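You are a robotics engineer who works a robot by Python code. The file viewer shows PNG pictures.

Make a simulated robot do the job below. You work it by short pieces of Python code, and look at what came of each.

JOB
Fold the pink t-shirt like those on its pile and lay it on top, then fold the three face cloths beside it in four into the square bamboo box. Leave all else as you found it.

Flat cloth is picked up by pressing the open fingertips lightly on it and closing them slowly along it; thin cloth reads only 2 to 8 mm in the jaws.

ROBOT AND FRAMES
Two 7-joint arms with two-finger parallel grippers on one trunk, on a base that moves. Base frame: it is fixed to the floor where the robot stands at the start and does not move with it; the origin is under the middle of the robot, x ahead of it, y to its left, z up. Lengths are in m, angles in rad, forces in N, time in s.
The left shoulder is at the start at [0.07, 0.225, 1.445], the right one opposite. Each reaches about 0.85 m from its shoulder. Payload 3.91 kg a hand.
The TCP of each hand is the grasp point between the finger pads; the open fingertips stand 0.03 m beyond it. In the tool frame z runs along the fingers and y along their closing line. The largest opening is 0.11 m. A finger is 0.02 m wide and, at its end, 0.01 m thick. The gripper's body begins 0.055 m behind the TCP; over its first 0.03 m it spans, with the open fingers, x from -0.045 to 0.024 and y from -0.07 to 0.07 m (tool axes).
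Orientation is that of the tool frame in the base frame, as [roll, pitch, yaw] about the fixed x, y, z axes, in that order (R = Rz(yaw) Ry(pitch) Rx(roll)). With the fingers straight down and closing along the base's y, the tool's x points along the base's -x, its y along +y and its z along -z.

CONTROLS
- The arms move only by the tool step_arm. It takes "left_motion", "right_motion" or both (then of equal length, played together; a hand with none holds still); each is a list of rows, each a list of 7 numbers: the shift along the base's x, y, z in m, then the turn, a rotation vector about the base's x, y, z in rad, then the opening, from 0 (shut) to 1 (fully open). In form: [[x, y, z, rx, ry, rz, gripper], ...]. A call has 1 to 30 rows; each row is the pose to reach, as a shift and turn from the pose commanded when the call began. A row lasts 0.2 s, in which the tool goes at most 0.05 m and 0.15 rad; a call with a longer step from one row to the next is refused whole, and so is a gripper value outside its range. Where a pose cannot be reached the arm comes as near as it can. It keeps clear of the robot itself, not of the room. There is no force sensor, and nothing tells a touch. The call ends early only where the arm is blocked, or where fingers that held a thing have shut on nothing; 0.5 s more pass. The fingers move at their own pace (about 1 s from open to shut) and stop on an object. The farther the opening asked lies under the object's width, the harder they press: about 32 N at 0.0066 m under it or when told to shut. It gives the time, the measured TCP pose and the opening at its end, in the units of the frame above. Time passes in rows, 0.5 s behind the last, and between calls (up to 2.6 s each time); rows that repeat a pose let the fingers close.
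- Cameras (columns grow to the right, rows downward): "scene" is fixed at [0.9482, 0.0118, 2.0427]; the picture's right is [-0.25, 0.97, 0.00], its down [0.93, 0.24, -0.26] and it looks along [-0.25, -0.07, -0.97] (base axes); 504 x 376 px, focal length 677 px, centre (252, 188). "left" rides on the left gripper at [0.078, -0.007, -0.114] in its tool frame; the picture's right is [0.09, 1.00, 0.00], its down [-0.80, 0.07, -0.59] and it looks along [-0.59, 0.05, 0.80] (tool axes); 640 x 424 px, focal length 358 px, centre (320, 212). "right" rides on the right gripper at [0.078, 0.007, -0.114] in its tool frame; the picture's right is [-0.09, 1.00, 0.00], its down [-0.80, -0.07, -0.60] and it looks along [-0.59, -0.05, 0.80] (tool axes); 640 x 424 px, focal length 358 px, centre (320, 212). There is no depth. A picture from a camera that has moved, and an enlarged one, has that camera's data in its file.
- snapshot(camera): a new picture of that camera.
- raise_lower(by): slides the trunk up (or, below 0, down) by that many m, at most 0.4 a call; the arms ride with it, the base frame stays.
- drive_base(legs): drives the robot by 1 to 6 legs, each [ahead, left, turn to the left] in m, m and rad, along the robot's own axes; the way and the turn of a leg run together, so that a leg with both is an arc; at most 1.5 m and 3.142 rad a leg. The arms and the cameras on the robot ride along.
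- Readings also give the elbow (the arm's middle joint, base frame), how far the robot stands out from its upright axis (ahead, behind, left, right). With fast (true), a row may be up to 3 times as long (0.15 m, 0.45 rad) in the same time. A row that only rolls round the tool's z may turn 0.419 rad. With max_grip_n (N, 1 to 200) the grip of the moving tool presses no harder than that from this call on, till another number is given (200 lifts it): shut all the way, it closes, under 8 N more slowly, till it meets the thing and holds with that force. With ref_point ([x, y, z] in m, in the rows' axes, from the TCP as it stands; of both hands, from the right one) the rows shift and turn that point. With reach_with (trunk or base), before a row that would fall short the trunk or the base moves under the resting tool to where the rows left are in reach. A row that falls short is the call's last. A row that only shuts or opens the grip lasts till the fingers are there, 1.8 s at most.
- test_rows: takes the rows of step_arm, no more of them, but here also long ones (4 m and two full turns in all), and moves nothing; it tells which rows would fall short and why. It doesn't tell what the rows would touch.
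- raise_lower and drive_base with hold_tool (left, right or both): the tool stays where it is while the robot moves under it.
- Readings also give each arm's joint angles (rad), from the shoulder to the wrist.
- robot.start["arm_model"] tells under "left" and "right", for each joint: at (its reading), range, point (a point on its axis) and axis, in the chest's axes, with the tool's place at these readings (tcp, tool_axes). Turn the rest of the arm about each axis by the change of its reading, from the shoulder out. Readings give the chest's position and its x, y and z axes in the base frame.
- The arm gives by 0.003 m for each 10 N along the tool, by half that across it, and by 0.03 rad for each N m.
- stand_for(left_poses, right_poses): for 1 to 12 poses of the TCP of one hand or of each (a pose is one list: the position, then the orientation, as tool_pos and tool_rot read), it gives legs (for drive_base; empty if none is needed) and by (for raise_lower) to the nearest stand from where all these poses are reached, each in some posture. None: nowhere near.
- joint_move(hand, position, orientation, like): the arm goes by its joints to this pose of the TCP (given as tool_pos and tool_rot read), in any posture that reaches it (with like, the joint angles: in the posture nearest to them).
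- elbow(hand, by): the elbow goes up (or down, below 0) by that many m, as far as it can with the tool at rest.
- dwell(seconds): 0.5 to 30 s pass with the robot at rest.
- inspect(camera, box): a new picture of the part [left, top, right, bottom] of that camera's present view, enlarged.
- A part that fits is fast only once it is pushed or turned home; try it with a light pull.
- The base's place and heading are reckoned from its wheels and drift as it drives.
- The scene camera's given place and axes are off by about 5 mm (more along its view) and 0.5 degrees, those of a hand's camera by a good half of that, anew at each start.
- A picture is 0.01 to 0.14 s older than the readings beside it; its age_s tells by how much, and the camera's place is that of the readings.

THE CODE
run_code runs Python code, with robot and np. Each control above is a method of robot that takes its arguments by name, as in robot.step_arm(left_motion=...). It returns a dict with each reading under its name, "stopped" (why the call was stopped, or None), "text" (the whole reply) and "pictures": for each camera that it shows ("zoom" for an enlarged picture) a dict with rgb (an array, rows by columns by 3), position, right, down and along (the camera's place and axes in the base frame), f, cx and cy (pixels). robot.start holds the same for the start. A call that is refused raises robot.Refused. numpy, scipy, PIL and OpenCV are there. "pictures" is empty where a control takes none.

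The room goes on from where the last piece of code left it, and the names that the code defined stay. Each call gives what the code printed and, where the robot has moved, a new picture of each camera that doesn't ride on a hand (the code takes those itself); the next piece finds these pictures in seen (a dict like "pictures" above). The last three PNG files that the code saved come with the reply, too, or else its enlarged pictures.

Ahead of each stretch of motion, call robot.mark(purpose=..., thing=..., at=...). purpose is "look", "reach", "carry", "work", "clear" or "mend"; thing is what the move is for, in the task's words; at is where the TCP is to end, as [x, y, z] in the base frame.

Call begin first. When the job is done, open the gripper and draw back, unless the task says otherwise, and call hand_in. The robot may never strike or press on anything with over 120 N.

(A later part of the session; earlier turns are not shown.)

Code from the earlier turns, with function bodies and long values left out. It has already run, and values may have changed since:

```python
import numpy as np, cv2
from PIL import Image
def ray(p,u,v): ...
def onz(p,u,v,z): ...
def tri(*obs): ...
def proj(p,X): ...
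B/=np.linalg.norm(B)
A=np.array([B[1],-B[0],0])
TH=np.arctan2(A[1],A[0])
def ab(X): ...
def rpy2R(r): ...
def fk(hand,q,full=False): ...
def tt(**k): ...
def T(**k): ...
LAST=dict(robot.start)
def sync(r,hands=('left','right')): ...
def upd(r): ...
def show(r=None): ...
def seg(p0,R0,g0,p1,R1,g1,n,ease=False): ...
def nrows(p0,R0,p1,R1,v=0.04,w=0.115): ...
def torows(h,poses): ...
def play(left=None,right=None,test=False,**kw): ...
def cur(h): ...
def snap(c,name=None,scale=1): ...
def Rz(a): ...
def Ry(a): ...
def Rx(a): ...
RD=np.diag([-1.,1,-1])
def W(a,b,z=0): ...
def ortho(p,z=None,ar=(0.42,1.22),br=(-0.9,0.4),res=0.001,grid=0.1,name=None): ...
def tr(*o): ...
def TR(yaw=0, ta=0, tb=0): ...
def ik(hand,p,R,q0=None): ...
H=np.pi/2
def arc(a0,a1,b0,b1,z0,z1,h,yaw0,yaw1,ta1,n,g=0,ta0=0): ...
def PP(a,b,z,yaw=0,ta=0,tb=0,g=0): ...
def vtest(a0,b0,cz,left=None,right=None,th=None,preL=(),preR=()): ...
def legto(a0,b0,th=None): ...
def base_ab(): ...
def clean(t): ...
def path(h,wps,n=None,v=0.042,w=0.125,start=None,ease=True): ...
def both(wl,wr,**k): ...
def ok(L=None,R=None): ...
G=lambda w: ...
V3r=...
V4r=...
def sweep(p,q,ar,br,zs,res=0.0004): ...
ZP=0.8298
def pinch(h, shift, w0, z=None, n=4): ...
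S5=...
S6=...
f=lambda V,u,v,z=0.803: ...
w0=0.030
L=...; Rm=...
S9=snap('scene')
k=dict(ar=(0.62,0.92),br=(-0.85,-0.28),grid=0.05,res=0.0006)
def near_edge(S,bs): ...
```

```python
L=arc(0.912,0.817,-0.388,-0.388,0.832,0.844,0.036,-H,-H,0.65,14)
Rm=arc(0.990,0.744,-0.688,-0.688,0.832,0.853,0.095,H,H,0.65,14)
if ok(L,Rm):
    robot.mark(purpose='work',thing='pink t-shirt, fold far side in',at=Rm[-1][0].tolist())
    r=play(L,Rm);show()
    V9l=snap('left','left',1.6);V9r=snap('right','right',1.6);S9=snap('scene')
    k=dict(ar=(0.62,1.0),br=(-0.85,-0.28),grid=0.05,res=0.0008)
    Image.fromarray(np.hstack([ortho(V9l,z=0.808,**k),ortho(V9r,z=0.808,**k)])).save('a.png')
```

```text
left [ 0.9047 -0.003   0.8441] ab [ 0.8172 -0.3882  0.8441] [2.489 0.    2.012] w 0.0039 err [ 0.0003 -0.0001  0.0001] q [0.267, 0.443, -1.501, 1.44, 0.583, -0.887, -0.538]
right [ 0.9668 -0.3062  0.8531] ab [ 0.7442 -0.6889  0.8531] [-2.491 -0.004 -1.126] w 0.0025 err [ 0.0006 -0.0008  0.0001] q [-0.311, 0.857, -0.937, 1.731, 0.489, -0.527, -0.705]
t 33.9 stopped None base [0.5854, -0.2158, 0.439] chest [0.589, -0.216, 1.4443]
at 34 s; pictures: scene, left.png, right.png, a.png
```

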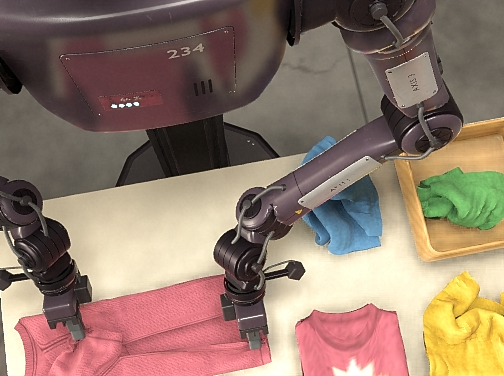

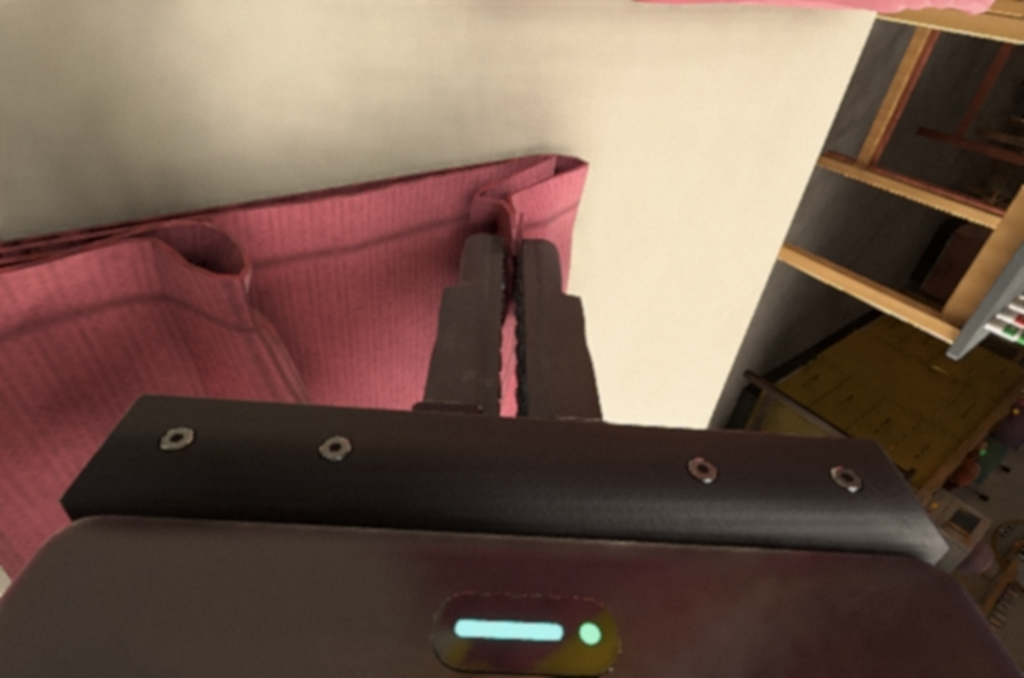

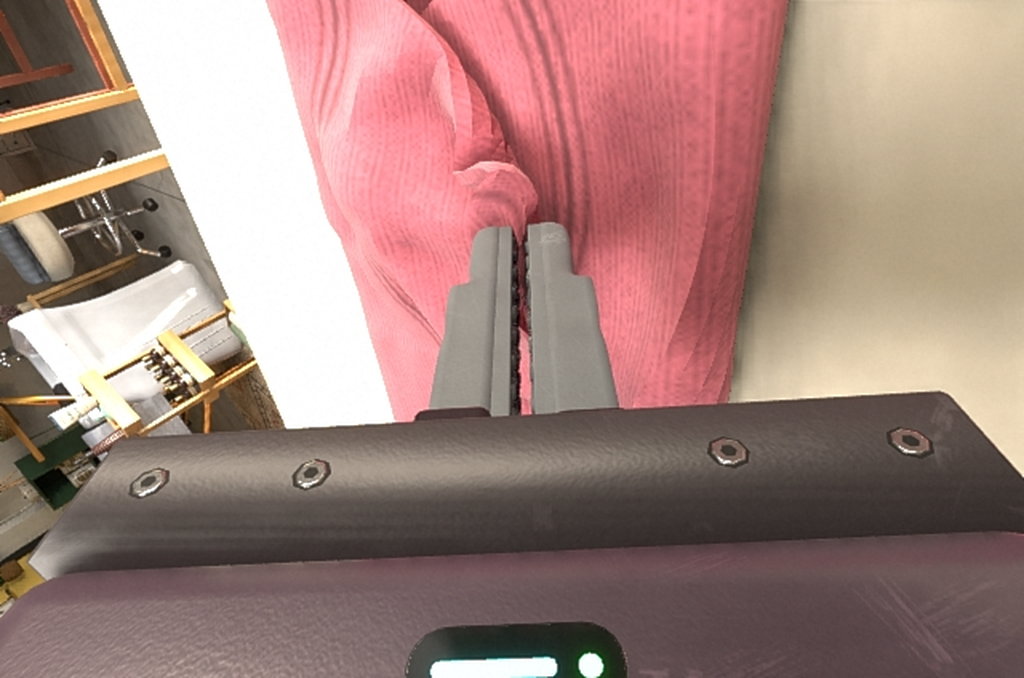

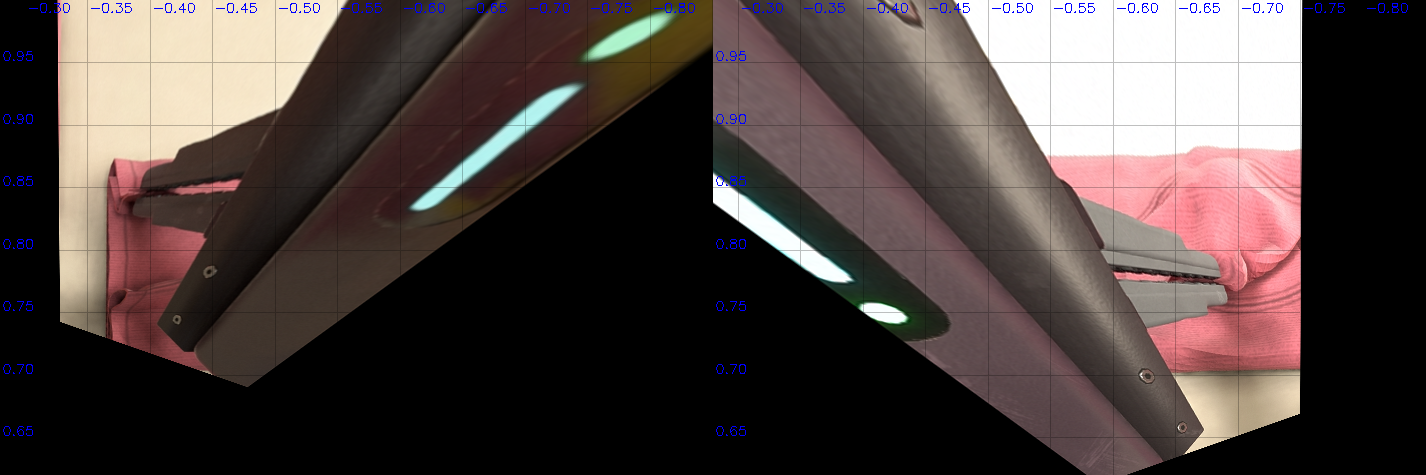

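```python
L=[PP(0.817,-0.388,0.845,-H,0.65,g=G(0.014)),PP(0.814,-0.388,0.847,-H,0.62,g=G(0.028)),PP(0.806,-0.388,0.849,-H,0.56,g=G(0.032)),PP(0.793,-0.388,0.851,-H,0.50,g=G(0.032)),PP(0.779,-0.388,0.858,-H,0.42,g=G(0.032)),PP(0.770,-0.388,0.878,-H,0.32,g=G(0.04)),PP(0.765,-0.386,0.905,-H,0.22,g=G(0.05)),PP(0.765,-0.384,0.93,-H,0.12,g=G(0.05))]
Rm=[PP(0.744,-0.688,0.853,H,0.65,g=G(0.014)),PP(0.741,-0.688,0.854,H,0.62,g=G(0.028)),PP(0.733,-0.688,0.855,H,0.56,g=G(0.032)),PP(0.720,-0.688,0.857,H,0.50,g=G(0.032)),PP(0.706,-0.688,0.863,H,0.42,g=G(0.032)),PP(0.700,-0.688,0.882,H,0.32,g=G(0.04)),PP(0.70,-0.692,0.908,H,0.22,g=G(0.05)),PP(0.705,-0.70,0.93,H,0.12,g=G(0.05))]
if ok(L,Rm):
    robot.mark(purpose='clear',thing='pink t-shirt, far side',at=Rm[-1][0].tolist())
    r=play(L,Rm);show()
    V10l=snap('left','left',1.6);V10r=snap('right','right',1.6);S10=snap('scene')
    k=dict(ar=(0.62,1.0),br=(-0.85,-0.28),grid=0.05,res=0.0008)
    Image.fromarray(np.vstack([np.hstack([ortho(V10l,z=0.808,**k),ortho(V10r,z=0.808,**k)]),np.hstack([ortho(S10,z=0.808,**k),ortho(S9,z=0.808,**k)])])).save('a.png')
```

```text
left [ 0.855  -0.021   0.9301] ab [ 0.7646 -0.3833  0.9301] [3.018 0.004 2.011] w 0.0503 err [-0.0007  0.0005  0.0001] q [-0.18, 0.286, -0.618, 1.848, -0.337, -1.426, -0.565]
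right [ 0.9363 -0.3334  0.9303] ab [ 0.705  -0.7006  0.9303] [-3.016 -0.002 -1.127] w 0.0496 err [ 0.0002 -0.0005  0.0003] q [-0.318, 0.998, -0.473, 2.053, -0.853, -0.883, 0.138]
t 36.2 stopped None base [0.5854, -0.2158, 0.439] chest [0.5891, -0.2161, 1.4443]
at 36 s; pictures: scene, left.png, right.png, a.png
```

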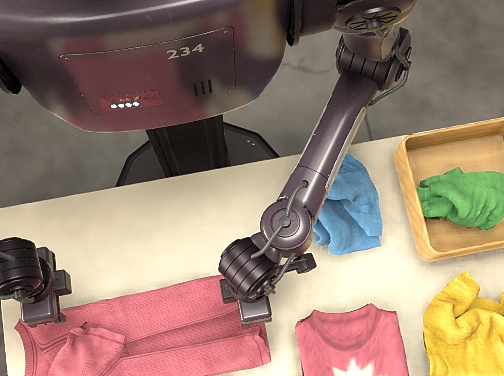

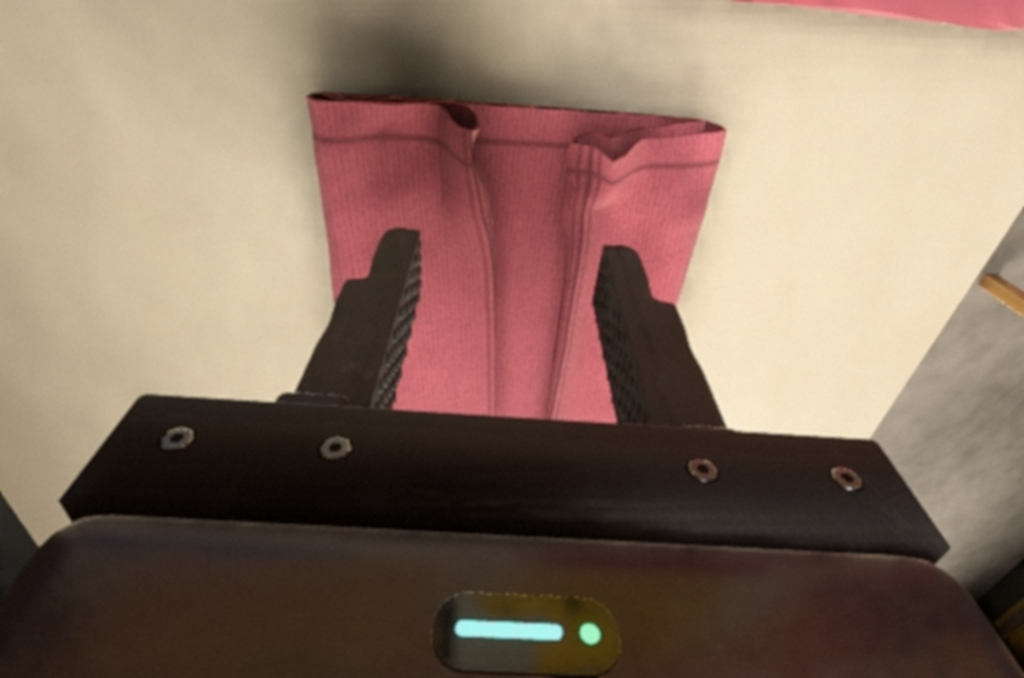

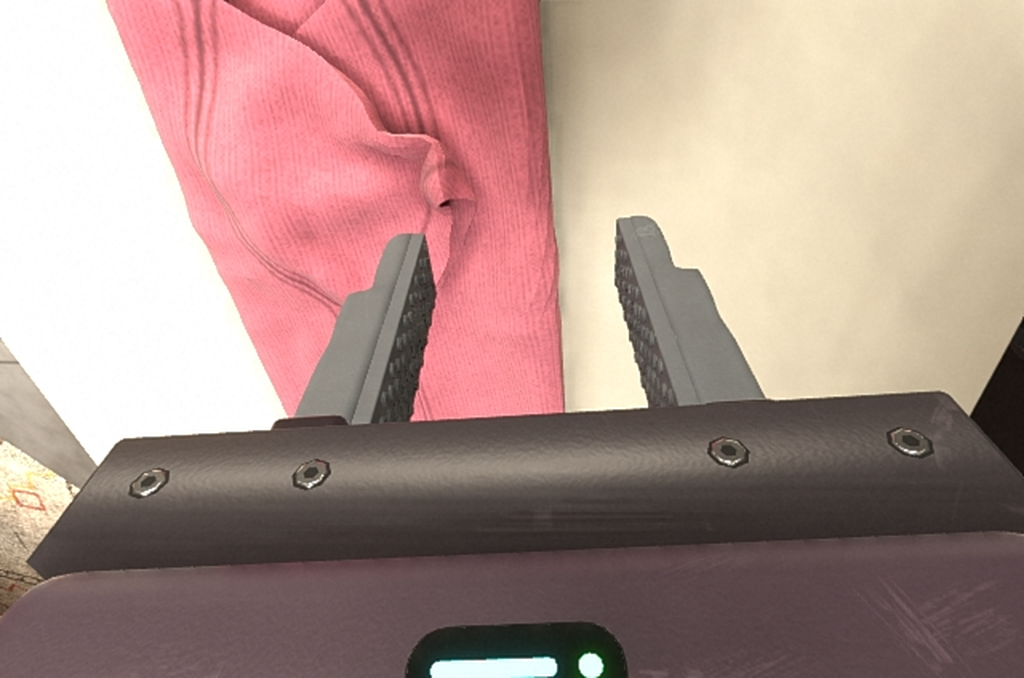

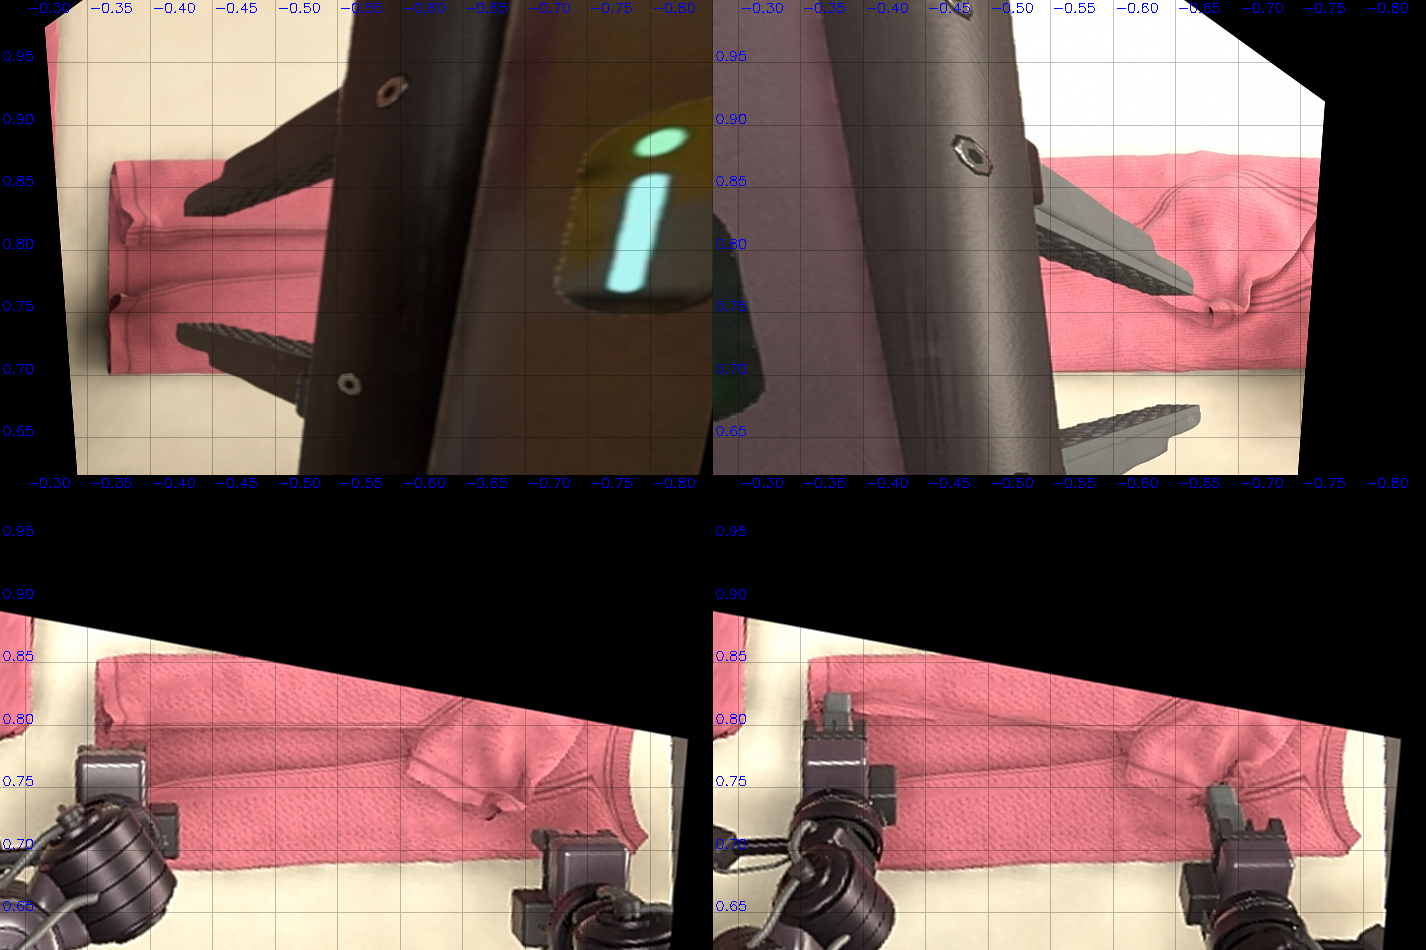

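```python
def arcb(a,b0,b1,z0,z1,h,yaw,tb1,n,ta=0,g=0,tb0=0,ta1=None,a1=None):
    out=[];ta1=ta if ta1 is None else ta1;a1=a if a1 is None else a1
    for i in range(1,n+1):
        t=i/n;u=(1-np.cos(np.pi*t))/2;u=0.75*u+0.25*t
        out.append((W(a+(a1-a)*u,b0+(b1-b0)*u,z0+(z1-z0)*u+h*np.sin(np.pi*t)),TR(yaw,ta+(ta1-ta)*u,tb0+(tb1-tb0)*u),g))
    return out
PI=np.pi-1e-3
for a0,b0,dth,cz in [(0.42,-0.45,-0.6,1.445),(0.42,-0.45,-0.8,1.445),(0.41,-0.45,-1.0,1.445),(0.42,-0.45,-0.7,1.40),(0.42,-0.45,-0.85,1.40)]:
    Lh=[PP(0.852,-0.383,0.9,-PI),PP(0.852,-0.383,0.83,-PI)]+arcb(0.852,-0.395,-0.765,0.83,0.86,0.13,-PI,0.3,8)+[PP(0.852,-0.80,0.88,-PI),PP(0.852,-0.6,0.9,-PI),PP(0.852,-0.6,0.83,-PI)]
    Rh=[PP(0.722,-0.383,0.9,0,0.15),PP(0.722,-0.383,0.83,0,0.15)]+arcb(0.722,-0.395,-0.765,0.83,0.86,0.13,0,0.3,8,0.15)+[PP(0.722,-0.80,0.88,0,0.15),PP(0.722,-0.6,0.9,0,0.15),PP(0.722,-0.6,0.83,0,0.15)]
    print(a0,b0,dth,cz,clean(vtest(a0,b0,cz,Lh,Rh,th=TH+dth)))
```

```text
0.42 -0.45 -0.6 1.445 left hand would fall short: row 9, 10, 11 (row 9: the arm would meet the robot's body; short by 0.008 m and 0.0 rad;  )
right hand would fall short: row 1, 2, 3, 7, 8, 9, 10 (row 1: the arm would meet the robot's body; short by 0.036 m and 0.07 rad; the last pose is in reach with the trunk moved by -0.4 m; )
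0.42 -0.45 -0.8 1.445 right hand would fall short: row 1, 2, 3, 4, 7, 8, 9, 10 (row 1: the arm would meet the robot's body; short by 0.068 m and 0.105 rad; the last pose is in reach with the trunk moved by -0.4 m; )
0.41 -0.45 -1.0 1.445 right hand would fall short: row 1, 2, 3, 4, 5, 6, 7, 8, 9, 10, 12, 13 (row 1: the arm would meet the robot's body; short by 0.101 m and 0.105 rad; the last pose is in reach with the trunk moved by -0.3 m; )
0.42 -0.45 -0.7 1.4 left hand would fall short: row 10, 11 (row 10: the arm can't take that pose from this posture; short by 0.053 m and 0.035 rad;  )
right hand would fall short: row 1, 2, 3, 4, 7, 8, 9, 10, 11, 12, 13 (row 1: the arm would meet the robot's body; short by 0.049 m and 0.087 rad; the last pose is in reach with the trunk moved by -0.35 m; )
0.42 -0.45 -0.85 1.4 left hand would fall short: row 10 (row 10: joint 3 at its end (1 is at the shoulder); short by 0.007 m and 0.0 rad;  )
right hand would fall short: row 1, 2, 3, 4, 5, 6, 7, 8, 9, 10, 11 (row 1: the arm would meet the robot's body; short by 0.071 m and 0.105 rad; the last pose is in reach with the trunk moved by -0.35 m; )
at 36 s; pictures: scene
```

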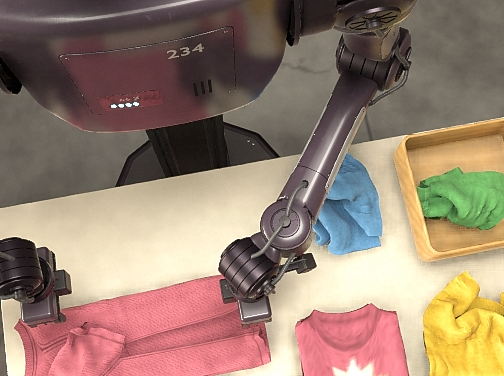

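```python
def HF(taL,taR,aL=0.852,aR=0.722,tb=0.3,h=0.13,yl=-PI,yr=0):
    Lh=[PP(aL,-0.383,0.9,yl,taL),PP(aL,-0.383,0.83,yl,taL)]+arcb(aL,-0.395,-0.765,0.83,0.86,h,yl,tb,8,taL)+[PP(aL,-0.80,0.88,yl,taL),PP(aL,-0.6,0.9,yl,taL),PP(aL,-0.6,0.83,yl,taL)]
    Rh=[PP(aR,-0.383,0.9,yr,taR),PP(aR,-0.383,0.83,yr,taR)]+arcb(aR,-0.395,-0.765,0.83,0.86,h,yr,tb,8,taR)+[PP(aR,-0.80,0.88,yr,taR),PP(aR,-0.6,0.9,yr,taR),PP(aR,-0.6,0.83,yr,taR)]
    return Lh,Rh
for a0,b0,dth,cz in [(0.42,-0.45,-0.6,1.445),(0.42,-0.45,-0.8,1.445)]:
    for taR in(0.3,0.45):
        Lh,Rh=HF(0,taR,aR=0.722-0.03*taR)
        print(a0,b0,dth,cz,taR,clean(vtest(a0,b0,cz,Lh,Rh,th=TH+dth)))
    Lh,Rh=HF(0,0.15)
    x,y,h=LAST['robot x, y, heading']
    far=[(np.array([x,y,0])+Rz(h)@np.array([0.3,0.35,1.0]),Rz(h)@RD,1)]
    f=lambda Ls:[(Rz(h-TH-dth)@(p-W(a0,b0))+np.array([x,y,1.445-cz]),Rz(h-TH-dth)@R,g) for p,R,g in Ls]
    print('  right alone',clean(play(far,f(Rh),test=True)))
```

```text
0.42 -0.45 -0.6 1.445 0.3 left hand would fall short: row 9, 10, 11 (row 9: the arm would meet the robot's body; short by 0.008 m and 0.0 rad;  )
right hand would fall short: row 1, 2, 3 (row 1: the arm would meet the robot's body; short by 0.012 m and 0.017 rad; the last pose is in reach with the trunk moved by -0.4 m; )
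0.42 -0.45 -0.6 1.445 0.45 left hand would fall short: row 9, 10, 11 (row 9: the arm would meet the robot's body; short by 0.008 m and 0.0 rad;  )
right hand would fall short: row 1, 2 (row 1: the arm would meet the robot's body; short by 0.005 m and 0.017 rad; the last pose is in reach with the trunk moved by -0.4 m; )
  right alone right hand would fall short: row 1, 2, 3, 7, 8, 9, 10 (row 1: the arm would meet the robot's body; short by 0.037 m and 0.07 rad; the last pose is in reach with the trunk moved by -0.4 m; )
0.42 -0.45 -0.8 1.445 0.3 right hand would fall short: row 1, 2, 3 (row 1: the arm would meet the robot's body; short by 0.04 m and 0.07 rad; the last pose is in reach with the trunk moved by -0.4 m; )
0.42 -0.45 -0.8 1.445 0.45 right hand would fall short: row 1, 2, 3 (row 1: the arm would meet the robot's body; short by 0.024 m and 0.035 rad; the last pose is in reach with the trunk moved by -0.4 m; )
  right alone right hand would fall short: row 1, 2, 3, 4, 7, 8, 9, 10 (row 1: the arm would meet the robot's body; short by 0.066 m and 0.105 rad; the last pose is in reach with the trunk moved by -0.4 m; )
at 36 s; pictures: scene
```

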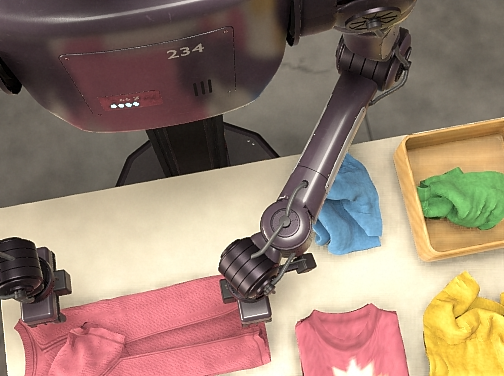

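```python
import re,time
def brief(t):
    if 'short' not in t: return 'OK'
    return ' | '.join(m[0][0].upper()+':'+m[1]+' '+m[2][:22]+' '+m[3] for m in re.findall(r'(left|right) hand would fall short: row ([\d, ]+) \(row \d+: ([^;]+); short by ([\d.]+)',t))
t0=time.time()
for a0,b0 in [(0.36,-0.45),(0.39,-0.45),(0.39,-0.42)]:
  for dth in(-0.5,-0.7,-0.9):
    for cz in(1.445,1.38):
        Lh,Rh=HF(0.0,0.25,aR=0.715,tb=0.15,h=0.11)
        print(a0,b0,dth,cz,brief(vtest(a0,b0,cz,Lh,Rh,th=TH+dth)))
print(time.time()-t0)
```

```text
0.36 -0.45 -0.5 1.445 L:9, 10, 11, 12 the arm is stretched 0.029 | R:1, 2, 3 the arm would meet the 0.042
0.36 -0.45 -0.5 1.38 L:9, 10, 11 the arm would meet the 0.008 | R:1, 2, 3 the arm would meet the 0.033
0.36 -0.45 -0.7 1.445 L:10, 11 the arm is stretched 0.022 | R:1, 2, 3, 4, 5 the arm would meet the 0.079
0.36 -0.45 -0.7 1.38 R:1, 2, 3, 4, 5, 7, 8, 9 the arm would meet the 0.073
0.36 -0.45 -0.9 1.445 R:1, 2, 3, 4, 5, 6 the arm would meet the 0.111
0.36 -0.45 -0.9 1.38 R:1, 2, 3, 4, 5, 6, 7, 8, 9, 10, 12 the arm would meet the 0.107
0.39 -0.45 -0.5 1.445 L:9, 10, 11, 12 the arm would meet the 0.024 | R:1, 2, 3 the arm would meet the 0.022
0.39 -0.45 -0.5 1.38 L:9, 10, 11, 12 the arm would meet the 0.029 | R:1, 2, 3, 9 the arm would meet the 0.013
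0.39 -0.45 -0.7 1.445 L:10, 11 the arm is stretched 0.008 | R:1, 2, 3, 4 the arm would meet the 0.056
0.39 -0.45 -0.7 1.38 L:10 joint 3 at its end (1  0.005 | R:1, 2, 3, 4, 8, 9 the arm would meet the 0.049
0.39 -0.45 -0.9 1.445 R:1, 2, 3, 4, 5 the arm would meet the 0.085
0.39 -0.45 -0.9 1.38 R:1, 2, 3, 4, 5, 6, 7, 8, 9, 10 the arm would meet the 0.079
0.39 -0.42 -0.5 1.445 L:9, 10, 11, 12 the arm would meet the 0.052 | R:2 the arm would meet the 0.058
0.39 -0.42 -0.5 1.38 L:9, 10, 11, 12 the arm would meet the 0.055 | R:8, 9, 10 the arm would meet the 0.032
0.39 -0.42 -0.7 1.445 L:10, 11 the arm is stretched 0.032 | R:1, 2, 3 the arm would meet the 0.034
0.39 -0.42 -0.7 1.38 R:1, 2, 3, 8, 9 the arm would meet the 0.028
0.39 -0.42 -0.9 1.445 R:1, 2, 3, 4, 5 the arm would meet the 0.066
0.39 -0.42 -0.9 1.38 R:1, 2, 3, 4, 5, 6, 7, 8, 9, 10 the arm would meet the 0.062
16.904903650283813
at 36 s; pictures: scene
```

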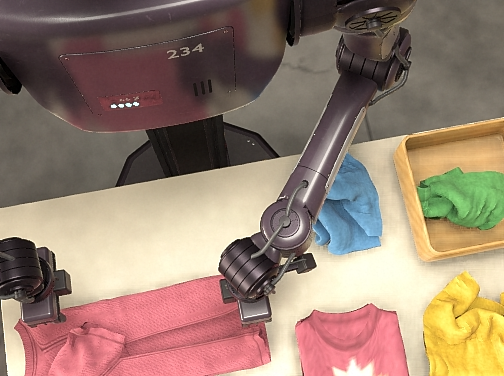

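```python
S5c=dict(S5);S5c['position']=S5['position']+A*0.011-B*0.011
tr((V3r,728/1.6,80/1.6),(S5c,311/2,323/2));tr((V3r,712/1.6,215/1.6),(S5c,439/2,302/2));tr((V3r,719/1.6,276/1.6),(S5c,505/2,274/2))
tr((V3r,728/1.6,80/1.6),(V4r,750/1.6,111/1.6));tr((V3r,712/1.6,215/1.6),(V4r,729/1.6,248/1.6))
for a0,b0 in [(0.44,-0.445),(0.44,-0.425)]:
  for dth in(-0.55,-0.65,-0.75):
    for cz in(1.445,1.41):
        Lh,Rh=HF(0.0,0.3,aR=0.713,tb=0.15,h=0.11)
        print(a0,b0,dth,cz,brief(vtest(a0,b0,cz,Lh,Rh,th=TH+dth)))
```

```text
[ 0.2855 -0.5615  0.284 ] [0.0021 0.0021]
[ 0.2835 -0.3852  0.277 ] [0.0003 0.0003]
[ 0.2628 -0.2891  0.2825] [0.0011 0.0011]
[ 0.2882 -0.5614  0.2842] [0.0006 0.0006]
[ 0.278  -0.3756  0.2577] [0.0007 0.0007]
0.44 -0.445 -0.55 1.445 L:9, 10, 11, 12 the arm would meet the 0.013 | R:2 the arm would meet the 0.032
0.44 -0.445 -0.55 1.41 L:9, 10, 11 the arm would meet the 0.014
0.44 -0.445 -0.65 1.445 L:10, 11 the arm would meet the 0.014 | R:1, 2, 3 the arm would meet the 0.003
0.44 -0.445 -0.65 1.41 R:2 the arm would meet the 0.041
0.44 -0.445 -0.75 1.445 R:1, 2, 3 the arm would meet the 0.016
0.44 -0.445 -0.75 1.41 R:1, 2, 3 the arm would meet the 0.009
0.44 -0.425 -0.55 1.445 L:9, 10, 11, 12 the arm would meet the 0.034
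0.44 -0.425 -0.55 1.41 L:9, 10, 11, 12 the arm would meet the 0.032
0.44 -0.425 -0.65 1.445 L:10, 11 the arm would meet the 0.035 | R:2 the arm would meet the 0.023
0.44 -0.425 -0.65 1.41 L:10, 11 the arm would meet the 0.023
0.44 -0.425 -0.75 1.445 R:2 the arm would meet the 0.07
0.44 -0.425 -0.75 1.41 R:2 the arm would meet the 0.028
at 36 s; pictures: scene
```

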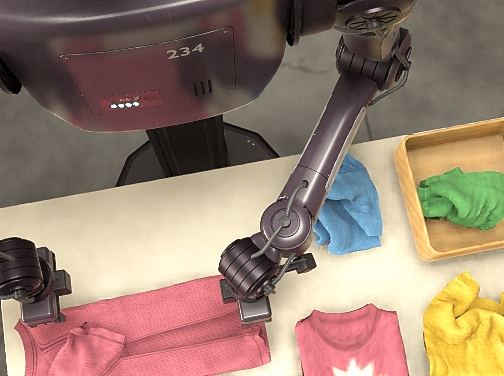

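```python
w0=0.032
aL,aR,taR=0.853,0.712,0.25
Lw=[PP(0.82,-0.383,0.90,-2.5,0.03,g=G(0.04)),PP(aL,-0.383,0.865,-PI,g=G(w0)),PP(aL,-0.383,0.85,-PI,g=G(w0))]
Rw=[PP(0.70,-0.56,0.92,0.7,0.2,g=G(0.04)),PP(aR,-0.41,0.885,0.05,taR,g=G(w0)),PP(aR,-0.383,0.85,0,taR,g=G(w0))]
L0,R0=both(Lw,Rw)
La=arcb(aL,-0.395,-0.748,0.832,0.865,0.125,-PI,0.4,12);Ra=arcb(aR,-0.395,-0.748,0.832,0.865,0.125,0,0.4,12,taR)
print(len(L0),brief(play(L0+[PP(aL,-0.383,0.83,-PI)]+La[:7],R0+[PP(aR,-0.383,0.83,0,taR)]+Ra[:7],test=True)))
for dth in(-0.7,-0.85,-1.0):
    Lh=La[4:]+[PP(aL,-0.79,0.87,-PI,0,0.2),PP(aL,-0.78,0.92,-PI),PP(aL,-0.6,0.9,-PI),PP(aL,-0.6,0.83,-PI)]
    Rh=Ra[4:]+[PP(aR,-0.79,0.87,0,taR,0.2),PP(aR,-0.78,0.92,0,taR),PP(aR,-0.6,0.9,0,taR),PP(aR,-0.6,0.83,0,taR)]
    print(dth,brief(vtest(0.438,-0.445,1.445,Lh,Rh,th=TH+dth)))
```

```text
14 L:21, 22 the arm would meet the 0.03
-0.7 L:8, 9 the arm would meet the 0.029
-0.85 OK
-1.0 OK
at 36 s; pictures: scene
```

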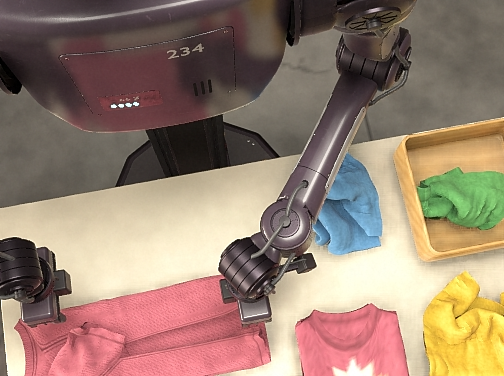

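```python
aL,aR,taR=0.853,0.720,0.12;tb0=-0.08
Lw=[PP(0.82,-0.383,0.90,-2.5,0.03,g=G(0.04)),PP(aL,-0.381,0.868,-PI,0,tb0,g=G(w0))]
Rw=[PP(0.70,-0.56,0.92,0.7,0.2,g=G(0.04)),PP(aR-0.005,-0.42,0.885,0.1,0.16,tb0,g=G(w0)),PP(aR,-0.381,0.868,0,taR,tb0,g=G(w0))]
L0,R0=both(Lw,Rw)
La=arcb(aL,-0.395,-0.748,0.832,0.865,0.125,-PI,0.4,12);Ra=arcb(aR,-0.395,-0.748,0.832,0.865,0.125,0,0.4,12,0.25)
t=brief(play(L0+[PP(aL,-0.381,0.83,-PI,0,tb0)]+La[:5],R0+[PP(aR,-0.381,0.83,0,taR,tb0)]+Ra[:5],test=True));print(t)
if t=='OK':
    robot.mark(purpose='reach',thing='pink t-shirt, hem',at=R0[-1][0].tolist())
    r=play(L0,R0);show()
    V11l=snap('left','left',1.6);V11r=snap('right','right',1.6)
    k=dict(ar=(0.62,0.95),br=(-0.55,-0.28),grid=0.05,res=0.0005)
    Image.fromarray(np.hstack([ortho(V11l,z=0.805,**k),ortho(V11r,z=0.805,**k)])).save('a.png')
```

```text
OK
left [0.9345 0.0195 0.8687] ab [ 0.8537 -0.3805  0.8687] [3.061 0.    0.442] w 0.0334 err [0.0005 0.0008 0.0007] q [0.284, 0.213, -0.632, 1.241, -1.012, -1.094, -1.583]
right [ 0.8134 -0.0375  0.8687] ab [ 0.7199 -0.3805  0.8687] [-3.06   0.115 -2.697] w 0.0325 err [-0.0003  0.0004  0.0007] q [0.075, 0.08, -1.18, 1.419, 0.239, -1.398, 0.942]
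t 40.1 stopped None base [0.5854, -0.2158, 0.439] chest [0.5893, -0.2138, 1.4443]
at 40 s; pictures: scene, left.png, right.png, a.png
```

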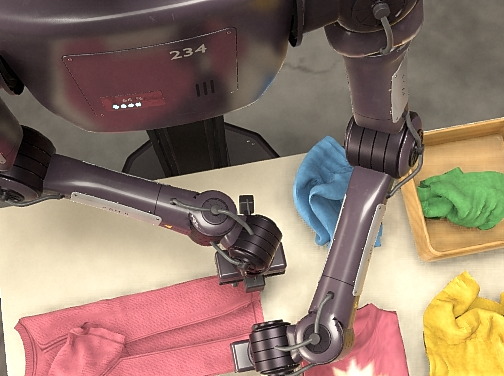

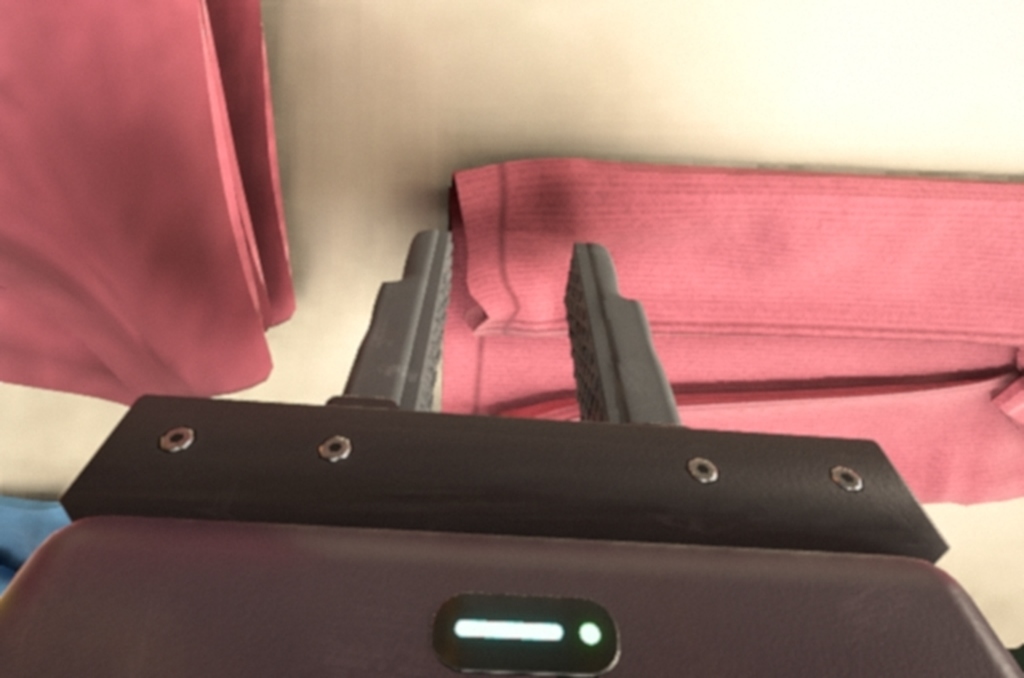

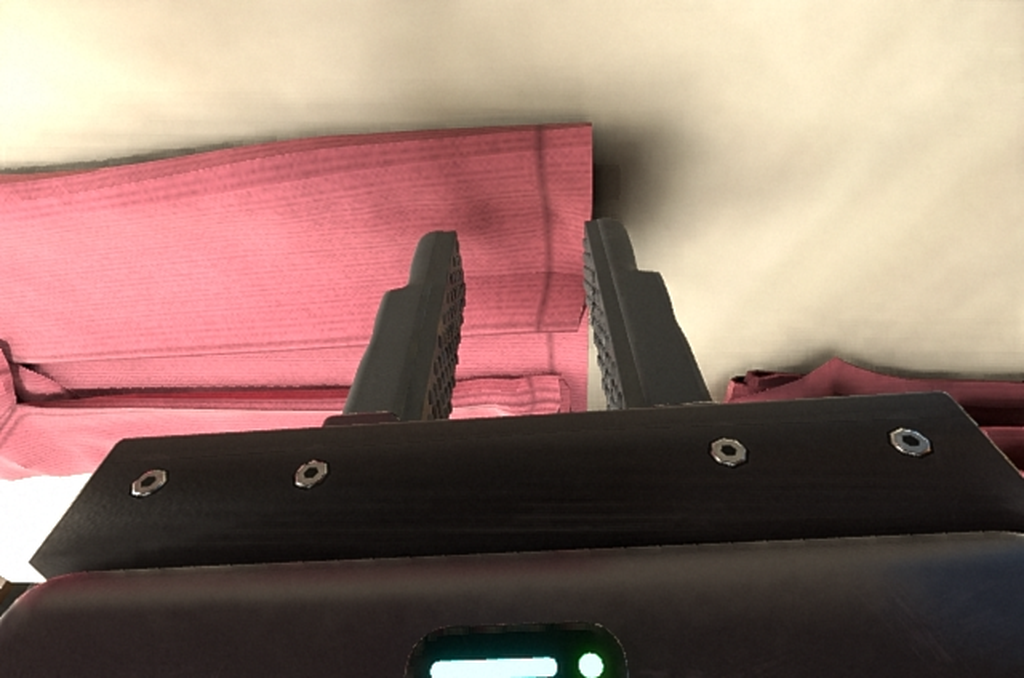

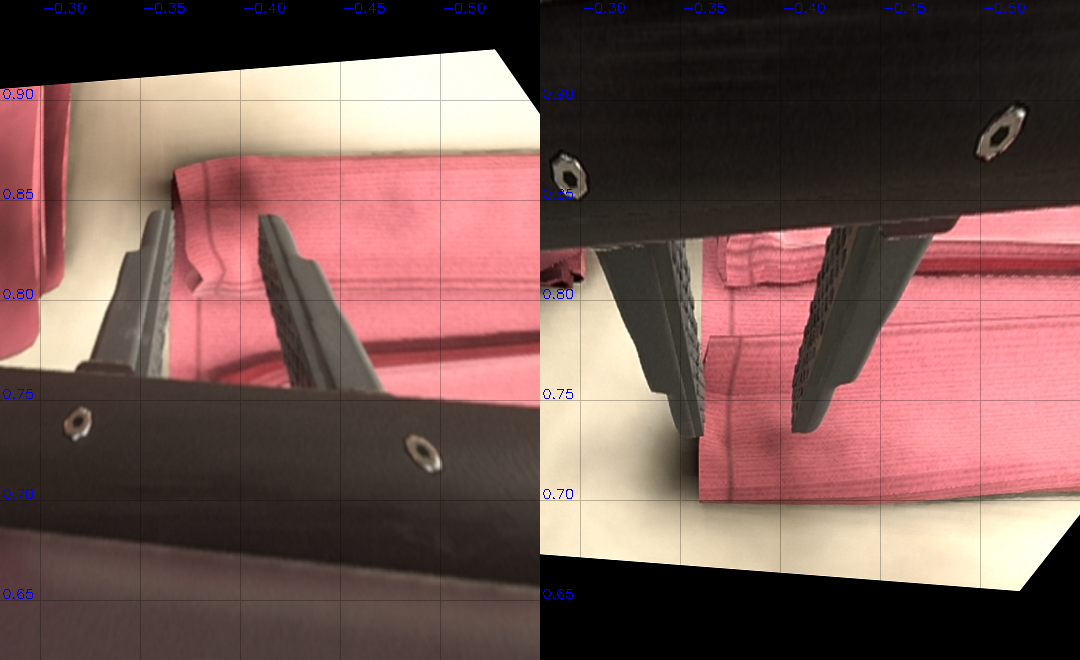

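```python
def pinch(h,shift,w0,z=None,n=4,dz=0.0,hold=2):
    p,R,g=cur(h)
    if z is not None: p[2]=z
    ws=list(np.linspace(w0,0.013,n+1)[1:])+[0]*(hold+1)
    return [(p+np.array(shift)*(1-w/w0)+np.array([0,0,dz])*(1-w/w0),R,G(w)) for w in ws]
L,Rm=both([PP(aL,-0.380,0.831,-PI,0,tb0,g=G(w0))],[PP(aR,-0.377,0.8315,0,taR,tb0,g=G(w0))],v=0.016)
robot.mark(purpose='reach',thing='pink t-shirt, hem',at=Rm[-1][0].tolist())
r=play(L,Rm);show()
a1=snap('left');a2=snap('right')
robot.mark(purpose='work',thing='pink t-shirt, hem',at=(Rm[-1][0]-B*0.012).tolist())
r=play(pinch('left',-B*0.012,w0,0.8302,3),pinch('right',-B*0.012,w0,0.8307,3));show()
b1=snap('left');b2=snap('right')
def crops(ps,name='a',box=(170,50,470,260),sc=2):
    ims=[cv2.resize(p['rgb'][box[1]:box[3],box[0]:box[2]],None,fx=sc,fy=sc,interpolation=cv2.INTER_CUBIC) for p in ps]
    rows=[np.hstack(ims[i:i+2]) for i in range(0,len(ims),2)] if len(ims)>1 else ims
    Image.fromarray(np.vstack(rows)).save(name+'.png')
crops([a1,a2,b1,b2])
```

```text
left [0.9343 0.0199 0.8336] ab [ 0.8537 -0.3801  0.8336] [3.063 0.002 0.44 ] w 0.031 err [0.0007 0.0002 0.0026] q [0.311, 0.206, -0.71, 1.115, -0.852, -1.004, -1.696]
right [ 0.8115 -0.0329  0.8337] ab [ 0.7201 -0.3755  0.8337] [-3.06   0.12  -2.704] w 0.0313 err [-0.0005  0.0014  0.0022] q [0.077, 0.024, -1.169, 1.262, 0.232, -1.29, 0.951]
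t 41.9 stopped None base [0.5854, -0.2158, 0.439] chest [0.5881, -0.2144, 1.4445]
left [0.9403 0.0097 0.8332] ab [ 0.8548 -0.3919  0.8332] [ 3.063 -0.002  0.438] w 0.0045 err [0.0016 0.0009 0.003 ] q [0.323, 0.185, -0.731, 1.098, -0.831, -1.007, -1.698]
right [ 0.8167 -0.0429  0.8343] ab [ 0.7206 -0.3868  0.8343] [-3.061  0.117 -2.702] w 0.0079 err [-0.0004  0.0023  0.0036] q [0.063, 0.056, -1.152, 1.299, 0.225, -1.292, 0.939]
t 43.1 stopped None base [0.5854, -0.2157, 0.439] chest [0.5881, -0.2143, 1.4445]
at 43 s; pictures: scene, a.png
```

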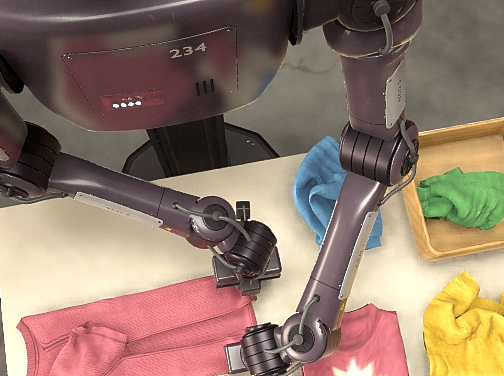

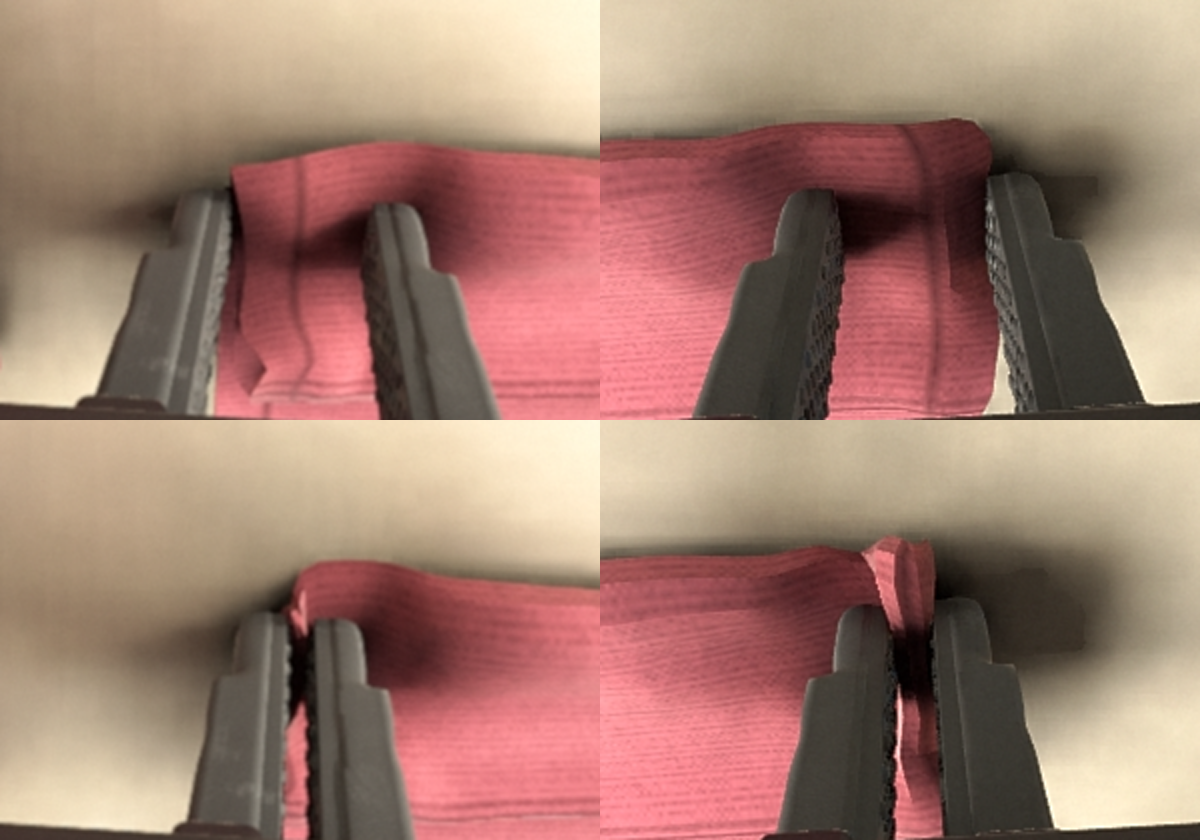

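```python
N=17
def half(a,b0,yaw,taf):
    out=[]
    for i in range(1,N+1):
        t=i/N;u=(1-np.cos(np.pi*t))/2;u=0.75*u+0.25*t
        out.append((W(a,b0+(-0.742-b0)*u,0.833+(0.866-0.833)*u+0.125*np.sin(np.pi*t)),TR(yaw,taf(t),tb0+(0.4-tb0)*u),0))
    return out
La=half(aL,-0.392,-PI,lambda t:0);Ra=half(aR,-0.389,0,lambda t:0.12+0.15*np.sin(np.pi*t))
t=brief(play(La[:7],Ra[:7],test=True));print(t,ab(La[6][0]))
t2=brief(vtest(0.438,-0.445,1.445,La[6:],Ra[6:],th=TH-0.9));print(t2)
if t=='OK':
    robot.mark(purpose='work',thing='pink t-shirt, fold hem up to the collar',at=Ra[-1][0].tolist())
    r=play(La[:7],Ra[:7]);show()
    a1=snap('left','left');a2=snap('right','right')
```

```text
OK [ 0.853  -0.5234  0.9656]
OK
left [ 0.9942 -0.1114  0.9659] ab [ 0.852  -0.5244  0.9659] [-3.04  -0.002  0.442] w 0.0024 err [-0.0005 -0.0014  0.0003] q [1.25, -0.197, -1.937, 1.058, -1.253, -0.162, -0.271]
right [ 0.8735 -0.167   0.9659] ab [ 0.7191 -0.5233  0.9659] [ 3.04   0.267 -2.704] w 0.0075 err [-0.0001 -0.002   0.0003] q [-0.351, 0.529, -0.761, 2.126, 0.133, -1.26, 0.759]
t 47.8 stopped None base [0.5854, -0.2158, 0.439] chest [0.5904, -0.2161, 1.4448]
at 48 s; pictures: scene, left.png, right.png
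```

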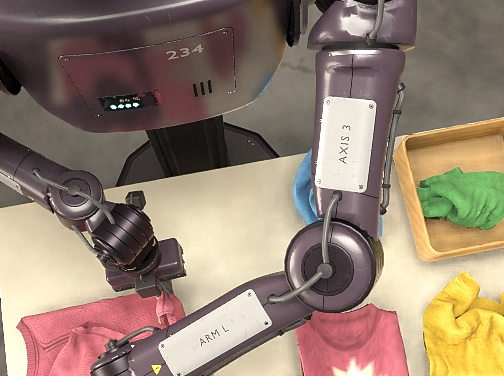

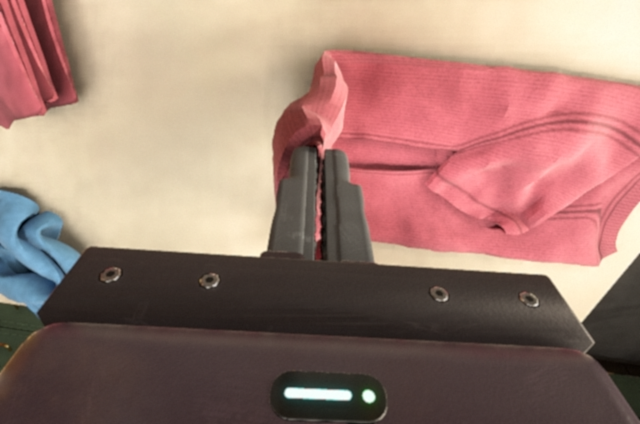

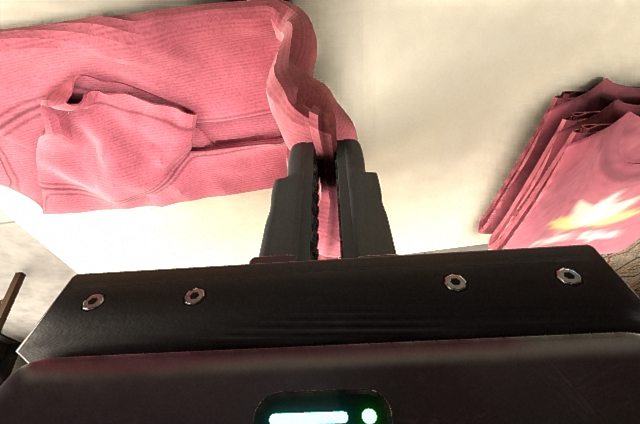

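```python
t2=brief(vtest(0.428,-0.445,1.445,La[6:],Ra[6:],th=TH-0.9));print(t2)
leg=legto(0.428,-0.445,TH-0.9);print(leg)
r=robot.drive_base(legs=[leg],hold_tool='both');upd(r);print(r['stopped']);show();print(base_ab())
a1=snap('left','left');a2=snap('right','right')
```

```text
L:10, 11 joint 3 at its end (1  0.004
[-0.008839892343344265, -0.004675730642497414, -0.8988580849767194]
None
left [ 0.994  -0.1059  0.9657] ab [ 0.8541 -0.5193  0.9657] [-3.042  0.005  0.449] w 0.0024 err [-0.0007  0.0041  0.0001] q [1.227, 1.056, -1.944, 1.911, -1.075, -0.358, 0.136]
right [ 0.8727 -0.1622  0.9655] ab [ 0.7204 -0.5186  0.9655] [ 3.04   0.26  -2.697] w 0.0075 err [-0.0009  0.0028 -0.0001] q [0.012, -0.014, -1.131, 1.62, -0.195, -1.354, 0.422]
t 55.3 stopped None base [0.5754, -0.2192, -0.447] chest [0.5823, -0.2195, 1.445]
[ 0.4272 -0.4435 -0.8871]
at 56 s; pictures: scene, left.png, right.png
```

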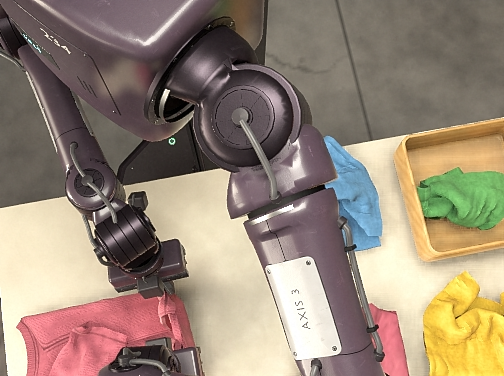

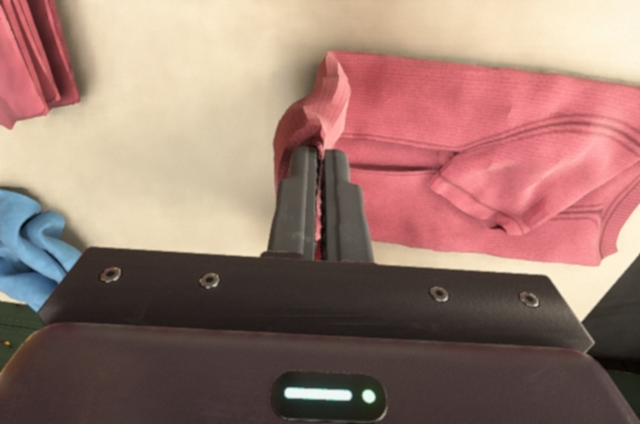

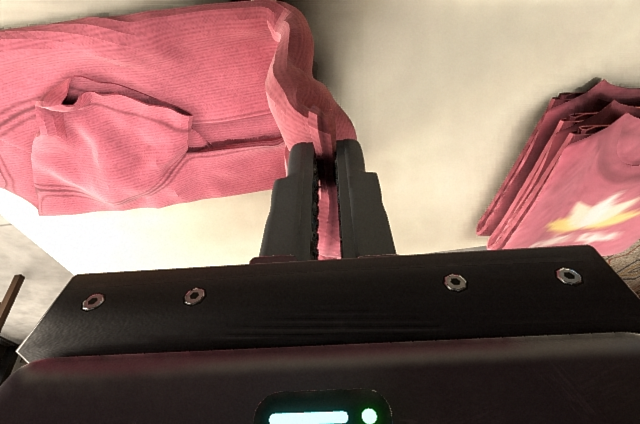

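```python
sync(r)
V12l,V12r=a1,a2
k=dict(ar=(0.62,0.95),br=(-0.85,-0.4),grid=0.05,res=0.0007)
Image.fromarray(np.hstack([ortho(V12l,z=0.808,**k),ortho(V12r,z=0.808,**k)])).save('a.png')
print(brief(play(La[7:],Ra[7:],test=True)))
```

```text
L:9, 10 joint 3 at its end (1  0.006
at 56 s; pictures: scene, a.png
```

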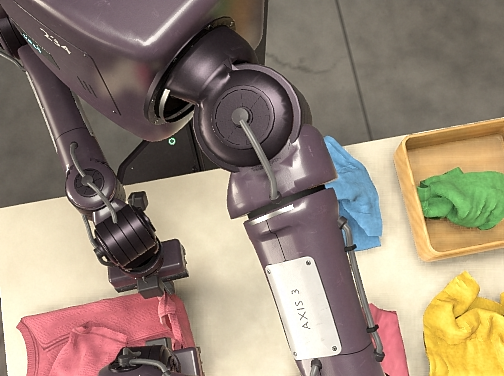

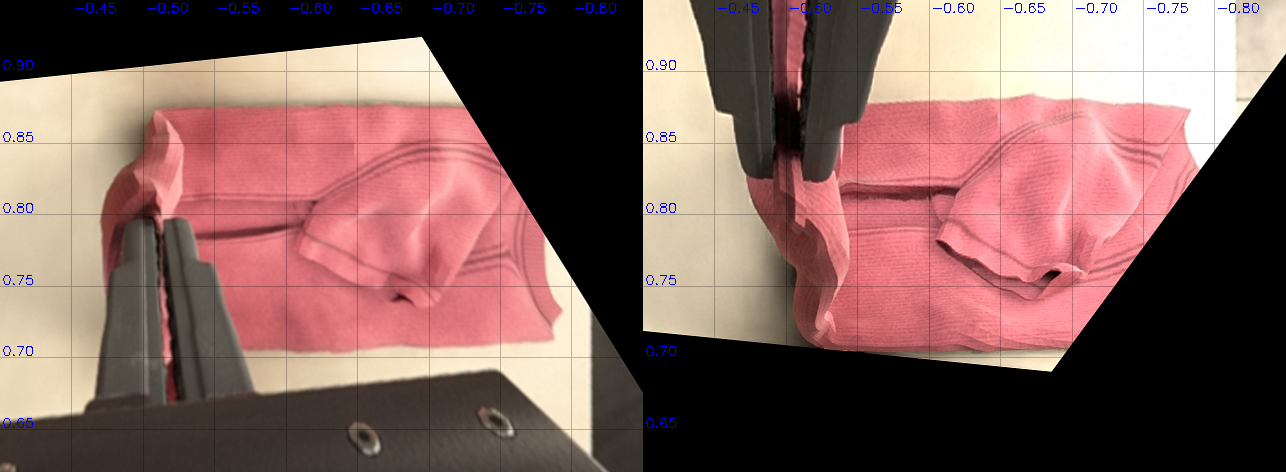

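```python
def rest(h,a1,b1,z1,tb1,taf,yaw):
    p=ab(cur(h)[0]);out=[]
    f=lambda t:0.75*(1-np.cos(np.pi*t))/2+0.25*t
    t0=7/N
    for i in range(8,N+1):
        t=i/N;u=(f(t)-f(t0))/(1-f(t0))
        out.append((W(p[0]+(a1-p[0])*u,p[1]+(b1-p[1])*u,0.833+(z1-0.833)*f(t)+0.125*np.sin(np.pi*t)),TR(yaw,taf(t),0.103+(tb1-0.103)*u),0))
    return out
for tb1,taL in [(0.3,0),(0.2,0),(0.1,0),(0.3,0.15),(0.3,-0.1)]:
    b1=-0.752-0.03*np.sin(tb1)
    Lb=rest('left',0.857,b1,0.862,tb1,lambda t:taL*(t-7/N)/(1-7/N),-PI);Rb=rest('right',0.725,b1,0.862,tb1,lambda t:0.12+0.15*np.sin(np.pi*t),0)
    Lc=[PP(0.857,b1-0.012,0.863,-PI,taL,tb1*0.6),PP(0.857,b1-0.035,0.868,-PI,taL,0)];Rc=[PP(0.725,b1-0.012,0.863,0,0.12,tb1*0.6),PP(0.725,b1-0.035,0.868,0,0.12,0)]
    print(tb1,taL,brief(play(Lb+Lc,Rb+Rc,test=True)))
print(LAST['left_elbow'],ab(np.array(LAST['left_elbow'])))
```

```text
0.3 0 L:10 joint 3 at its end (1  0.023
0.2 0 OK
0.1 0 OK
0.3 0.15 L:10 joint 3 at its end (1  0.017
0.3 -0.1 L:9, 10, 11 joint 3 at its end (1  0.005
[0.985, 0.113, 1.383] [ 0.9393 -0.3174  1.383 ]
at 56 s; pictures: scene
```

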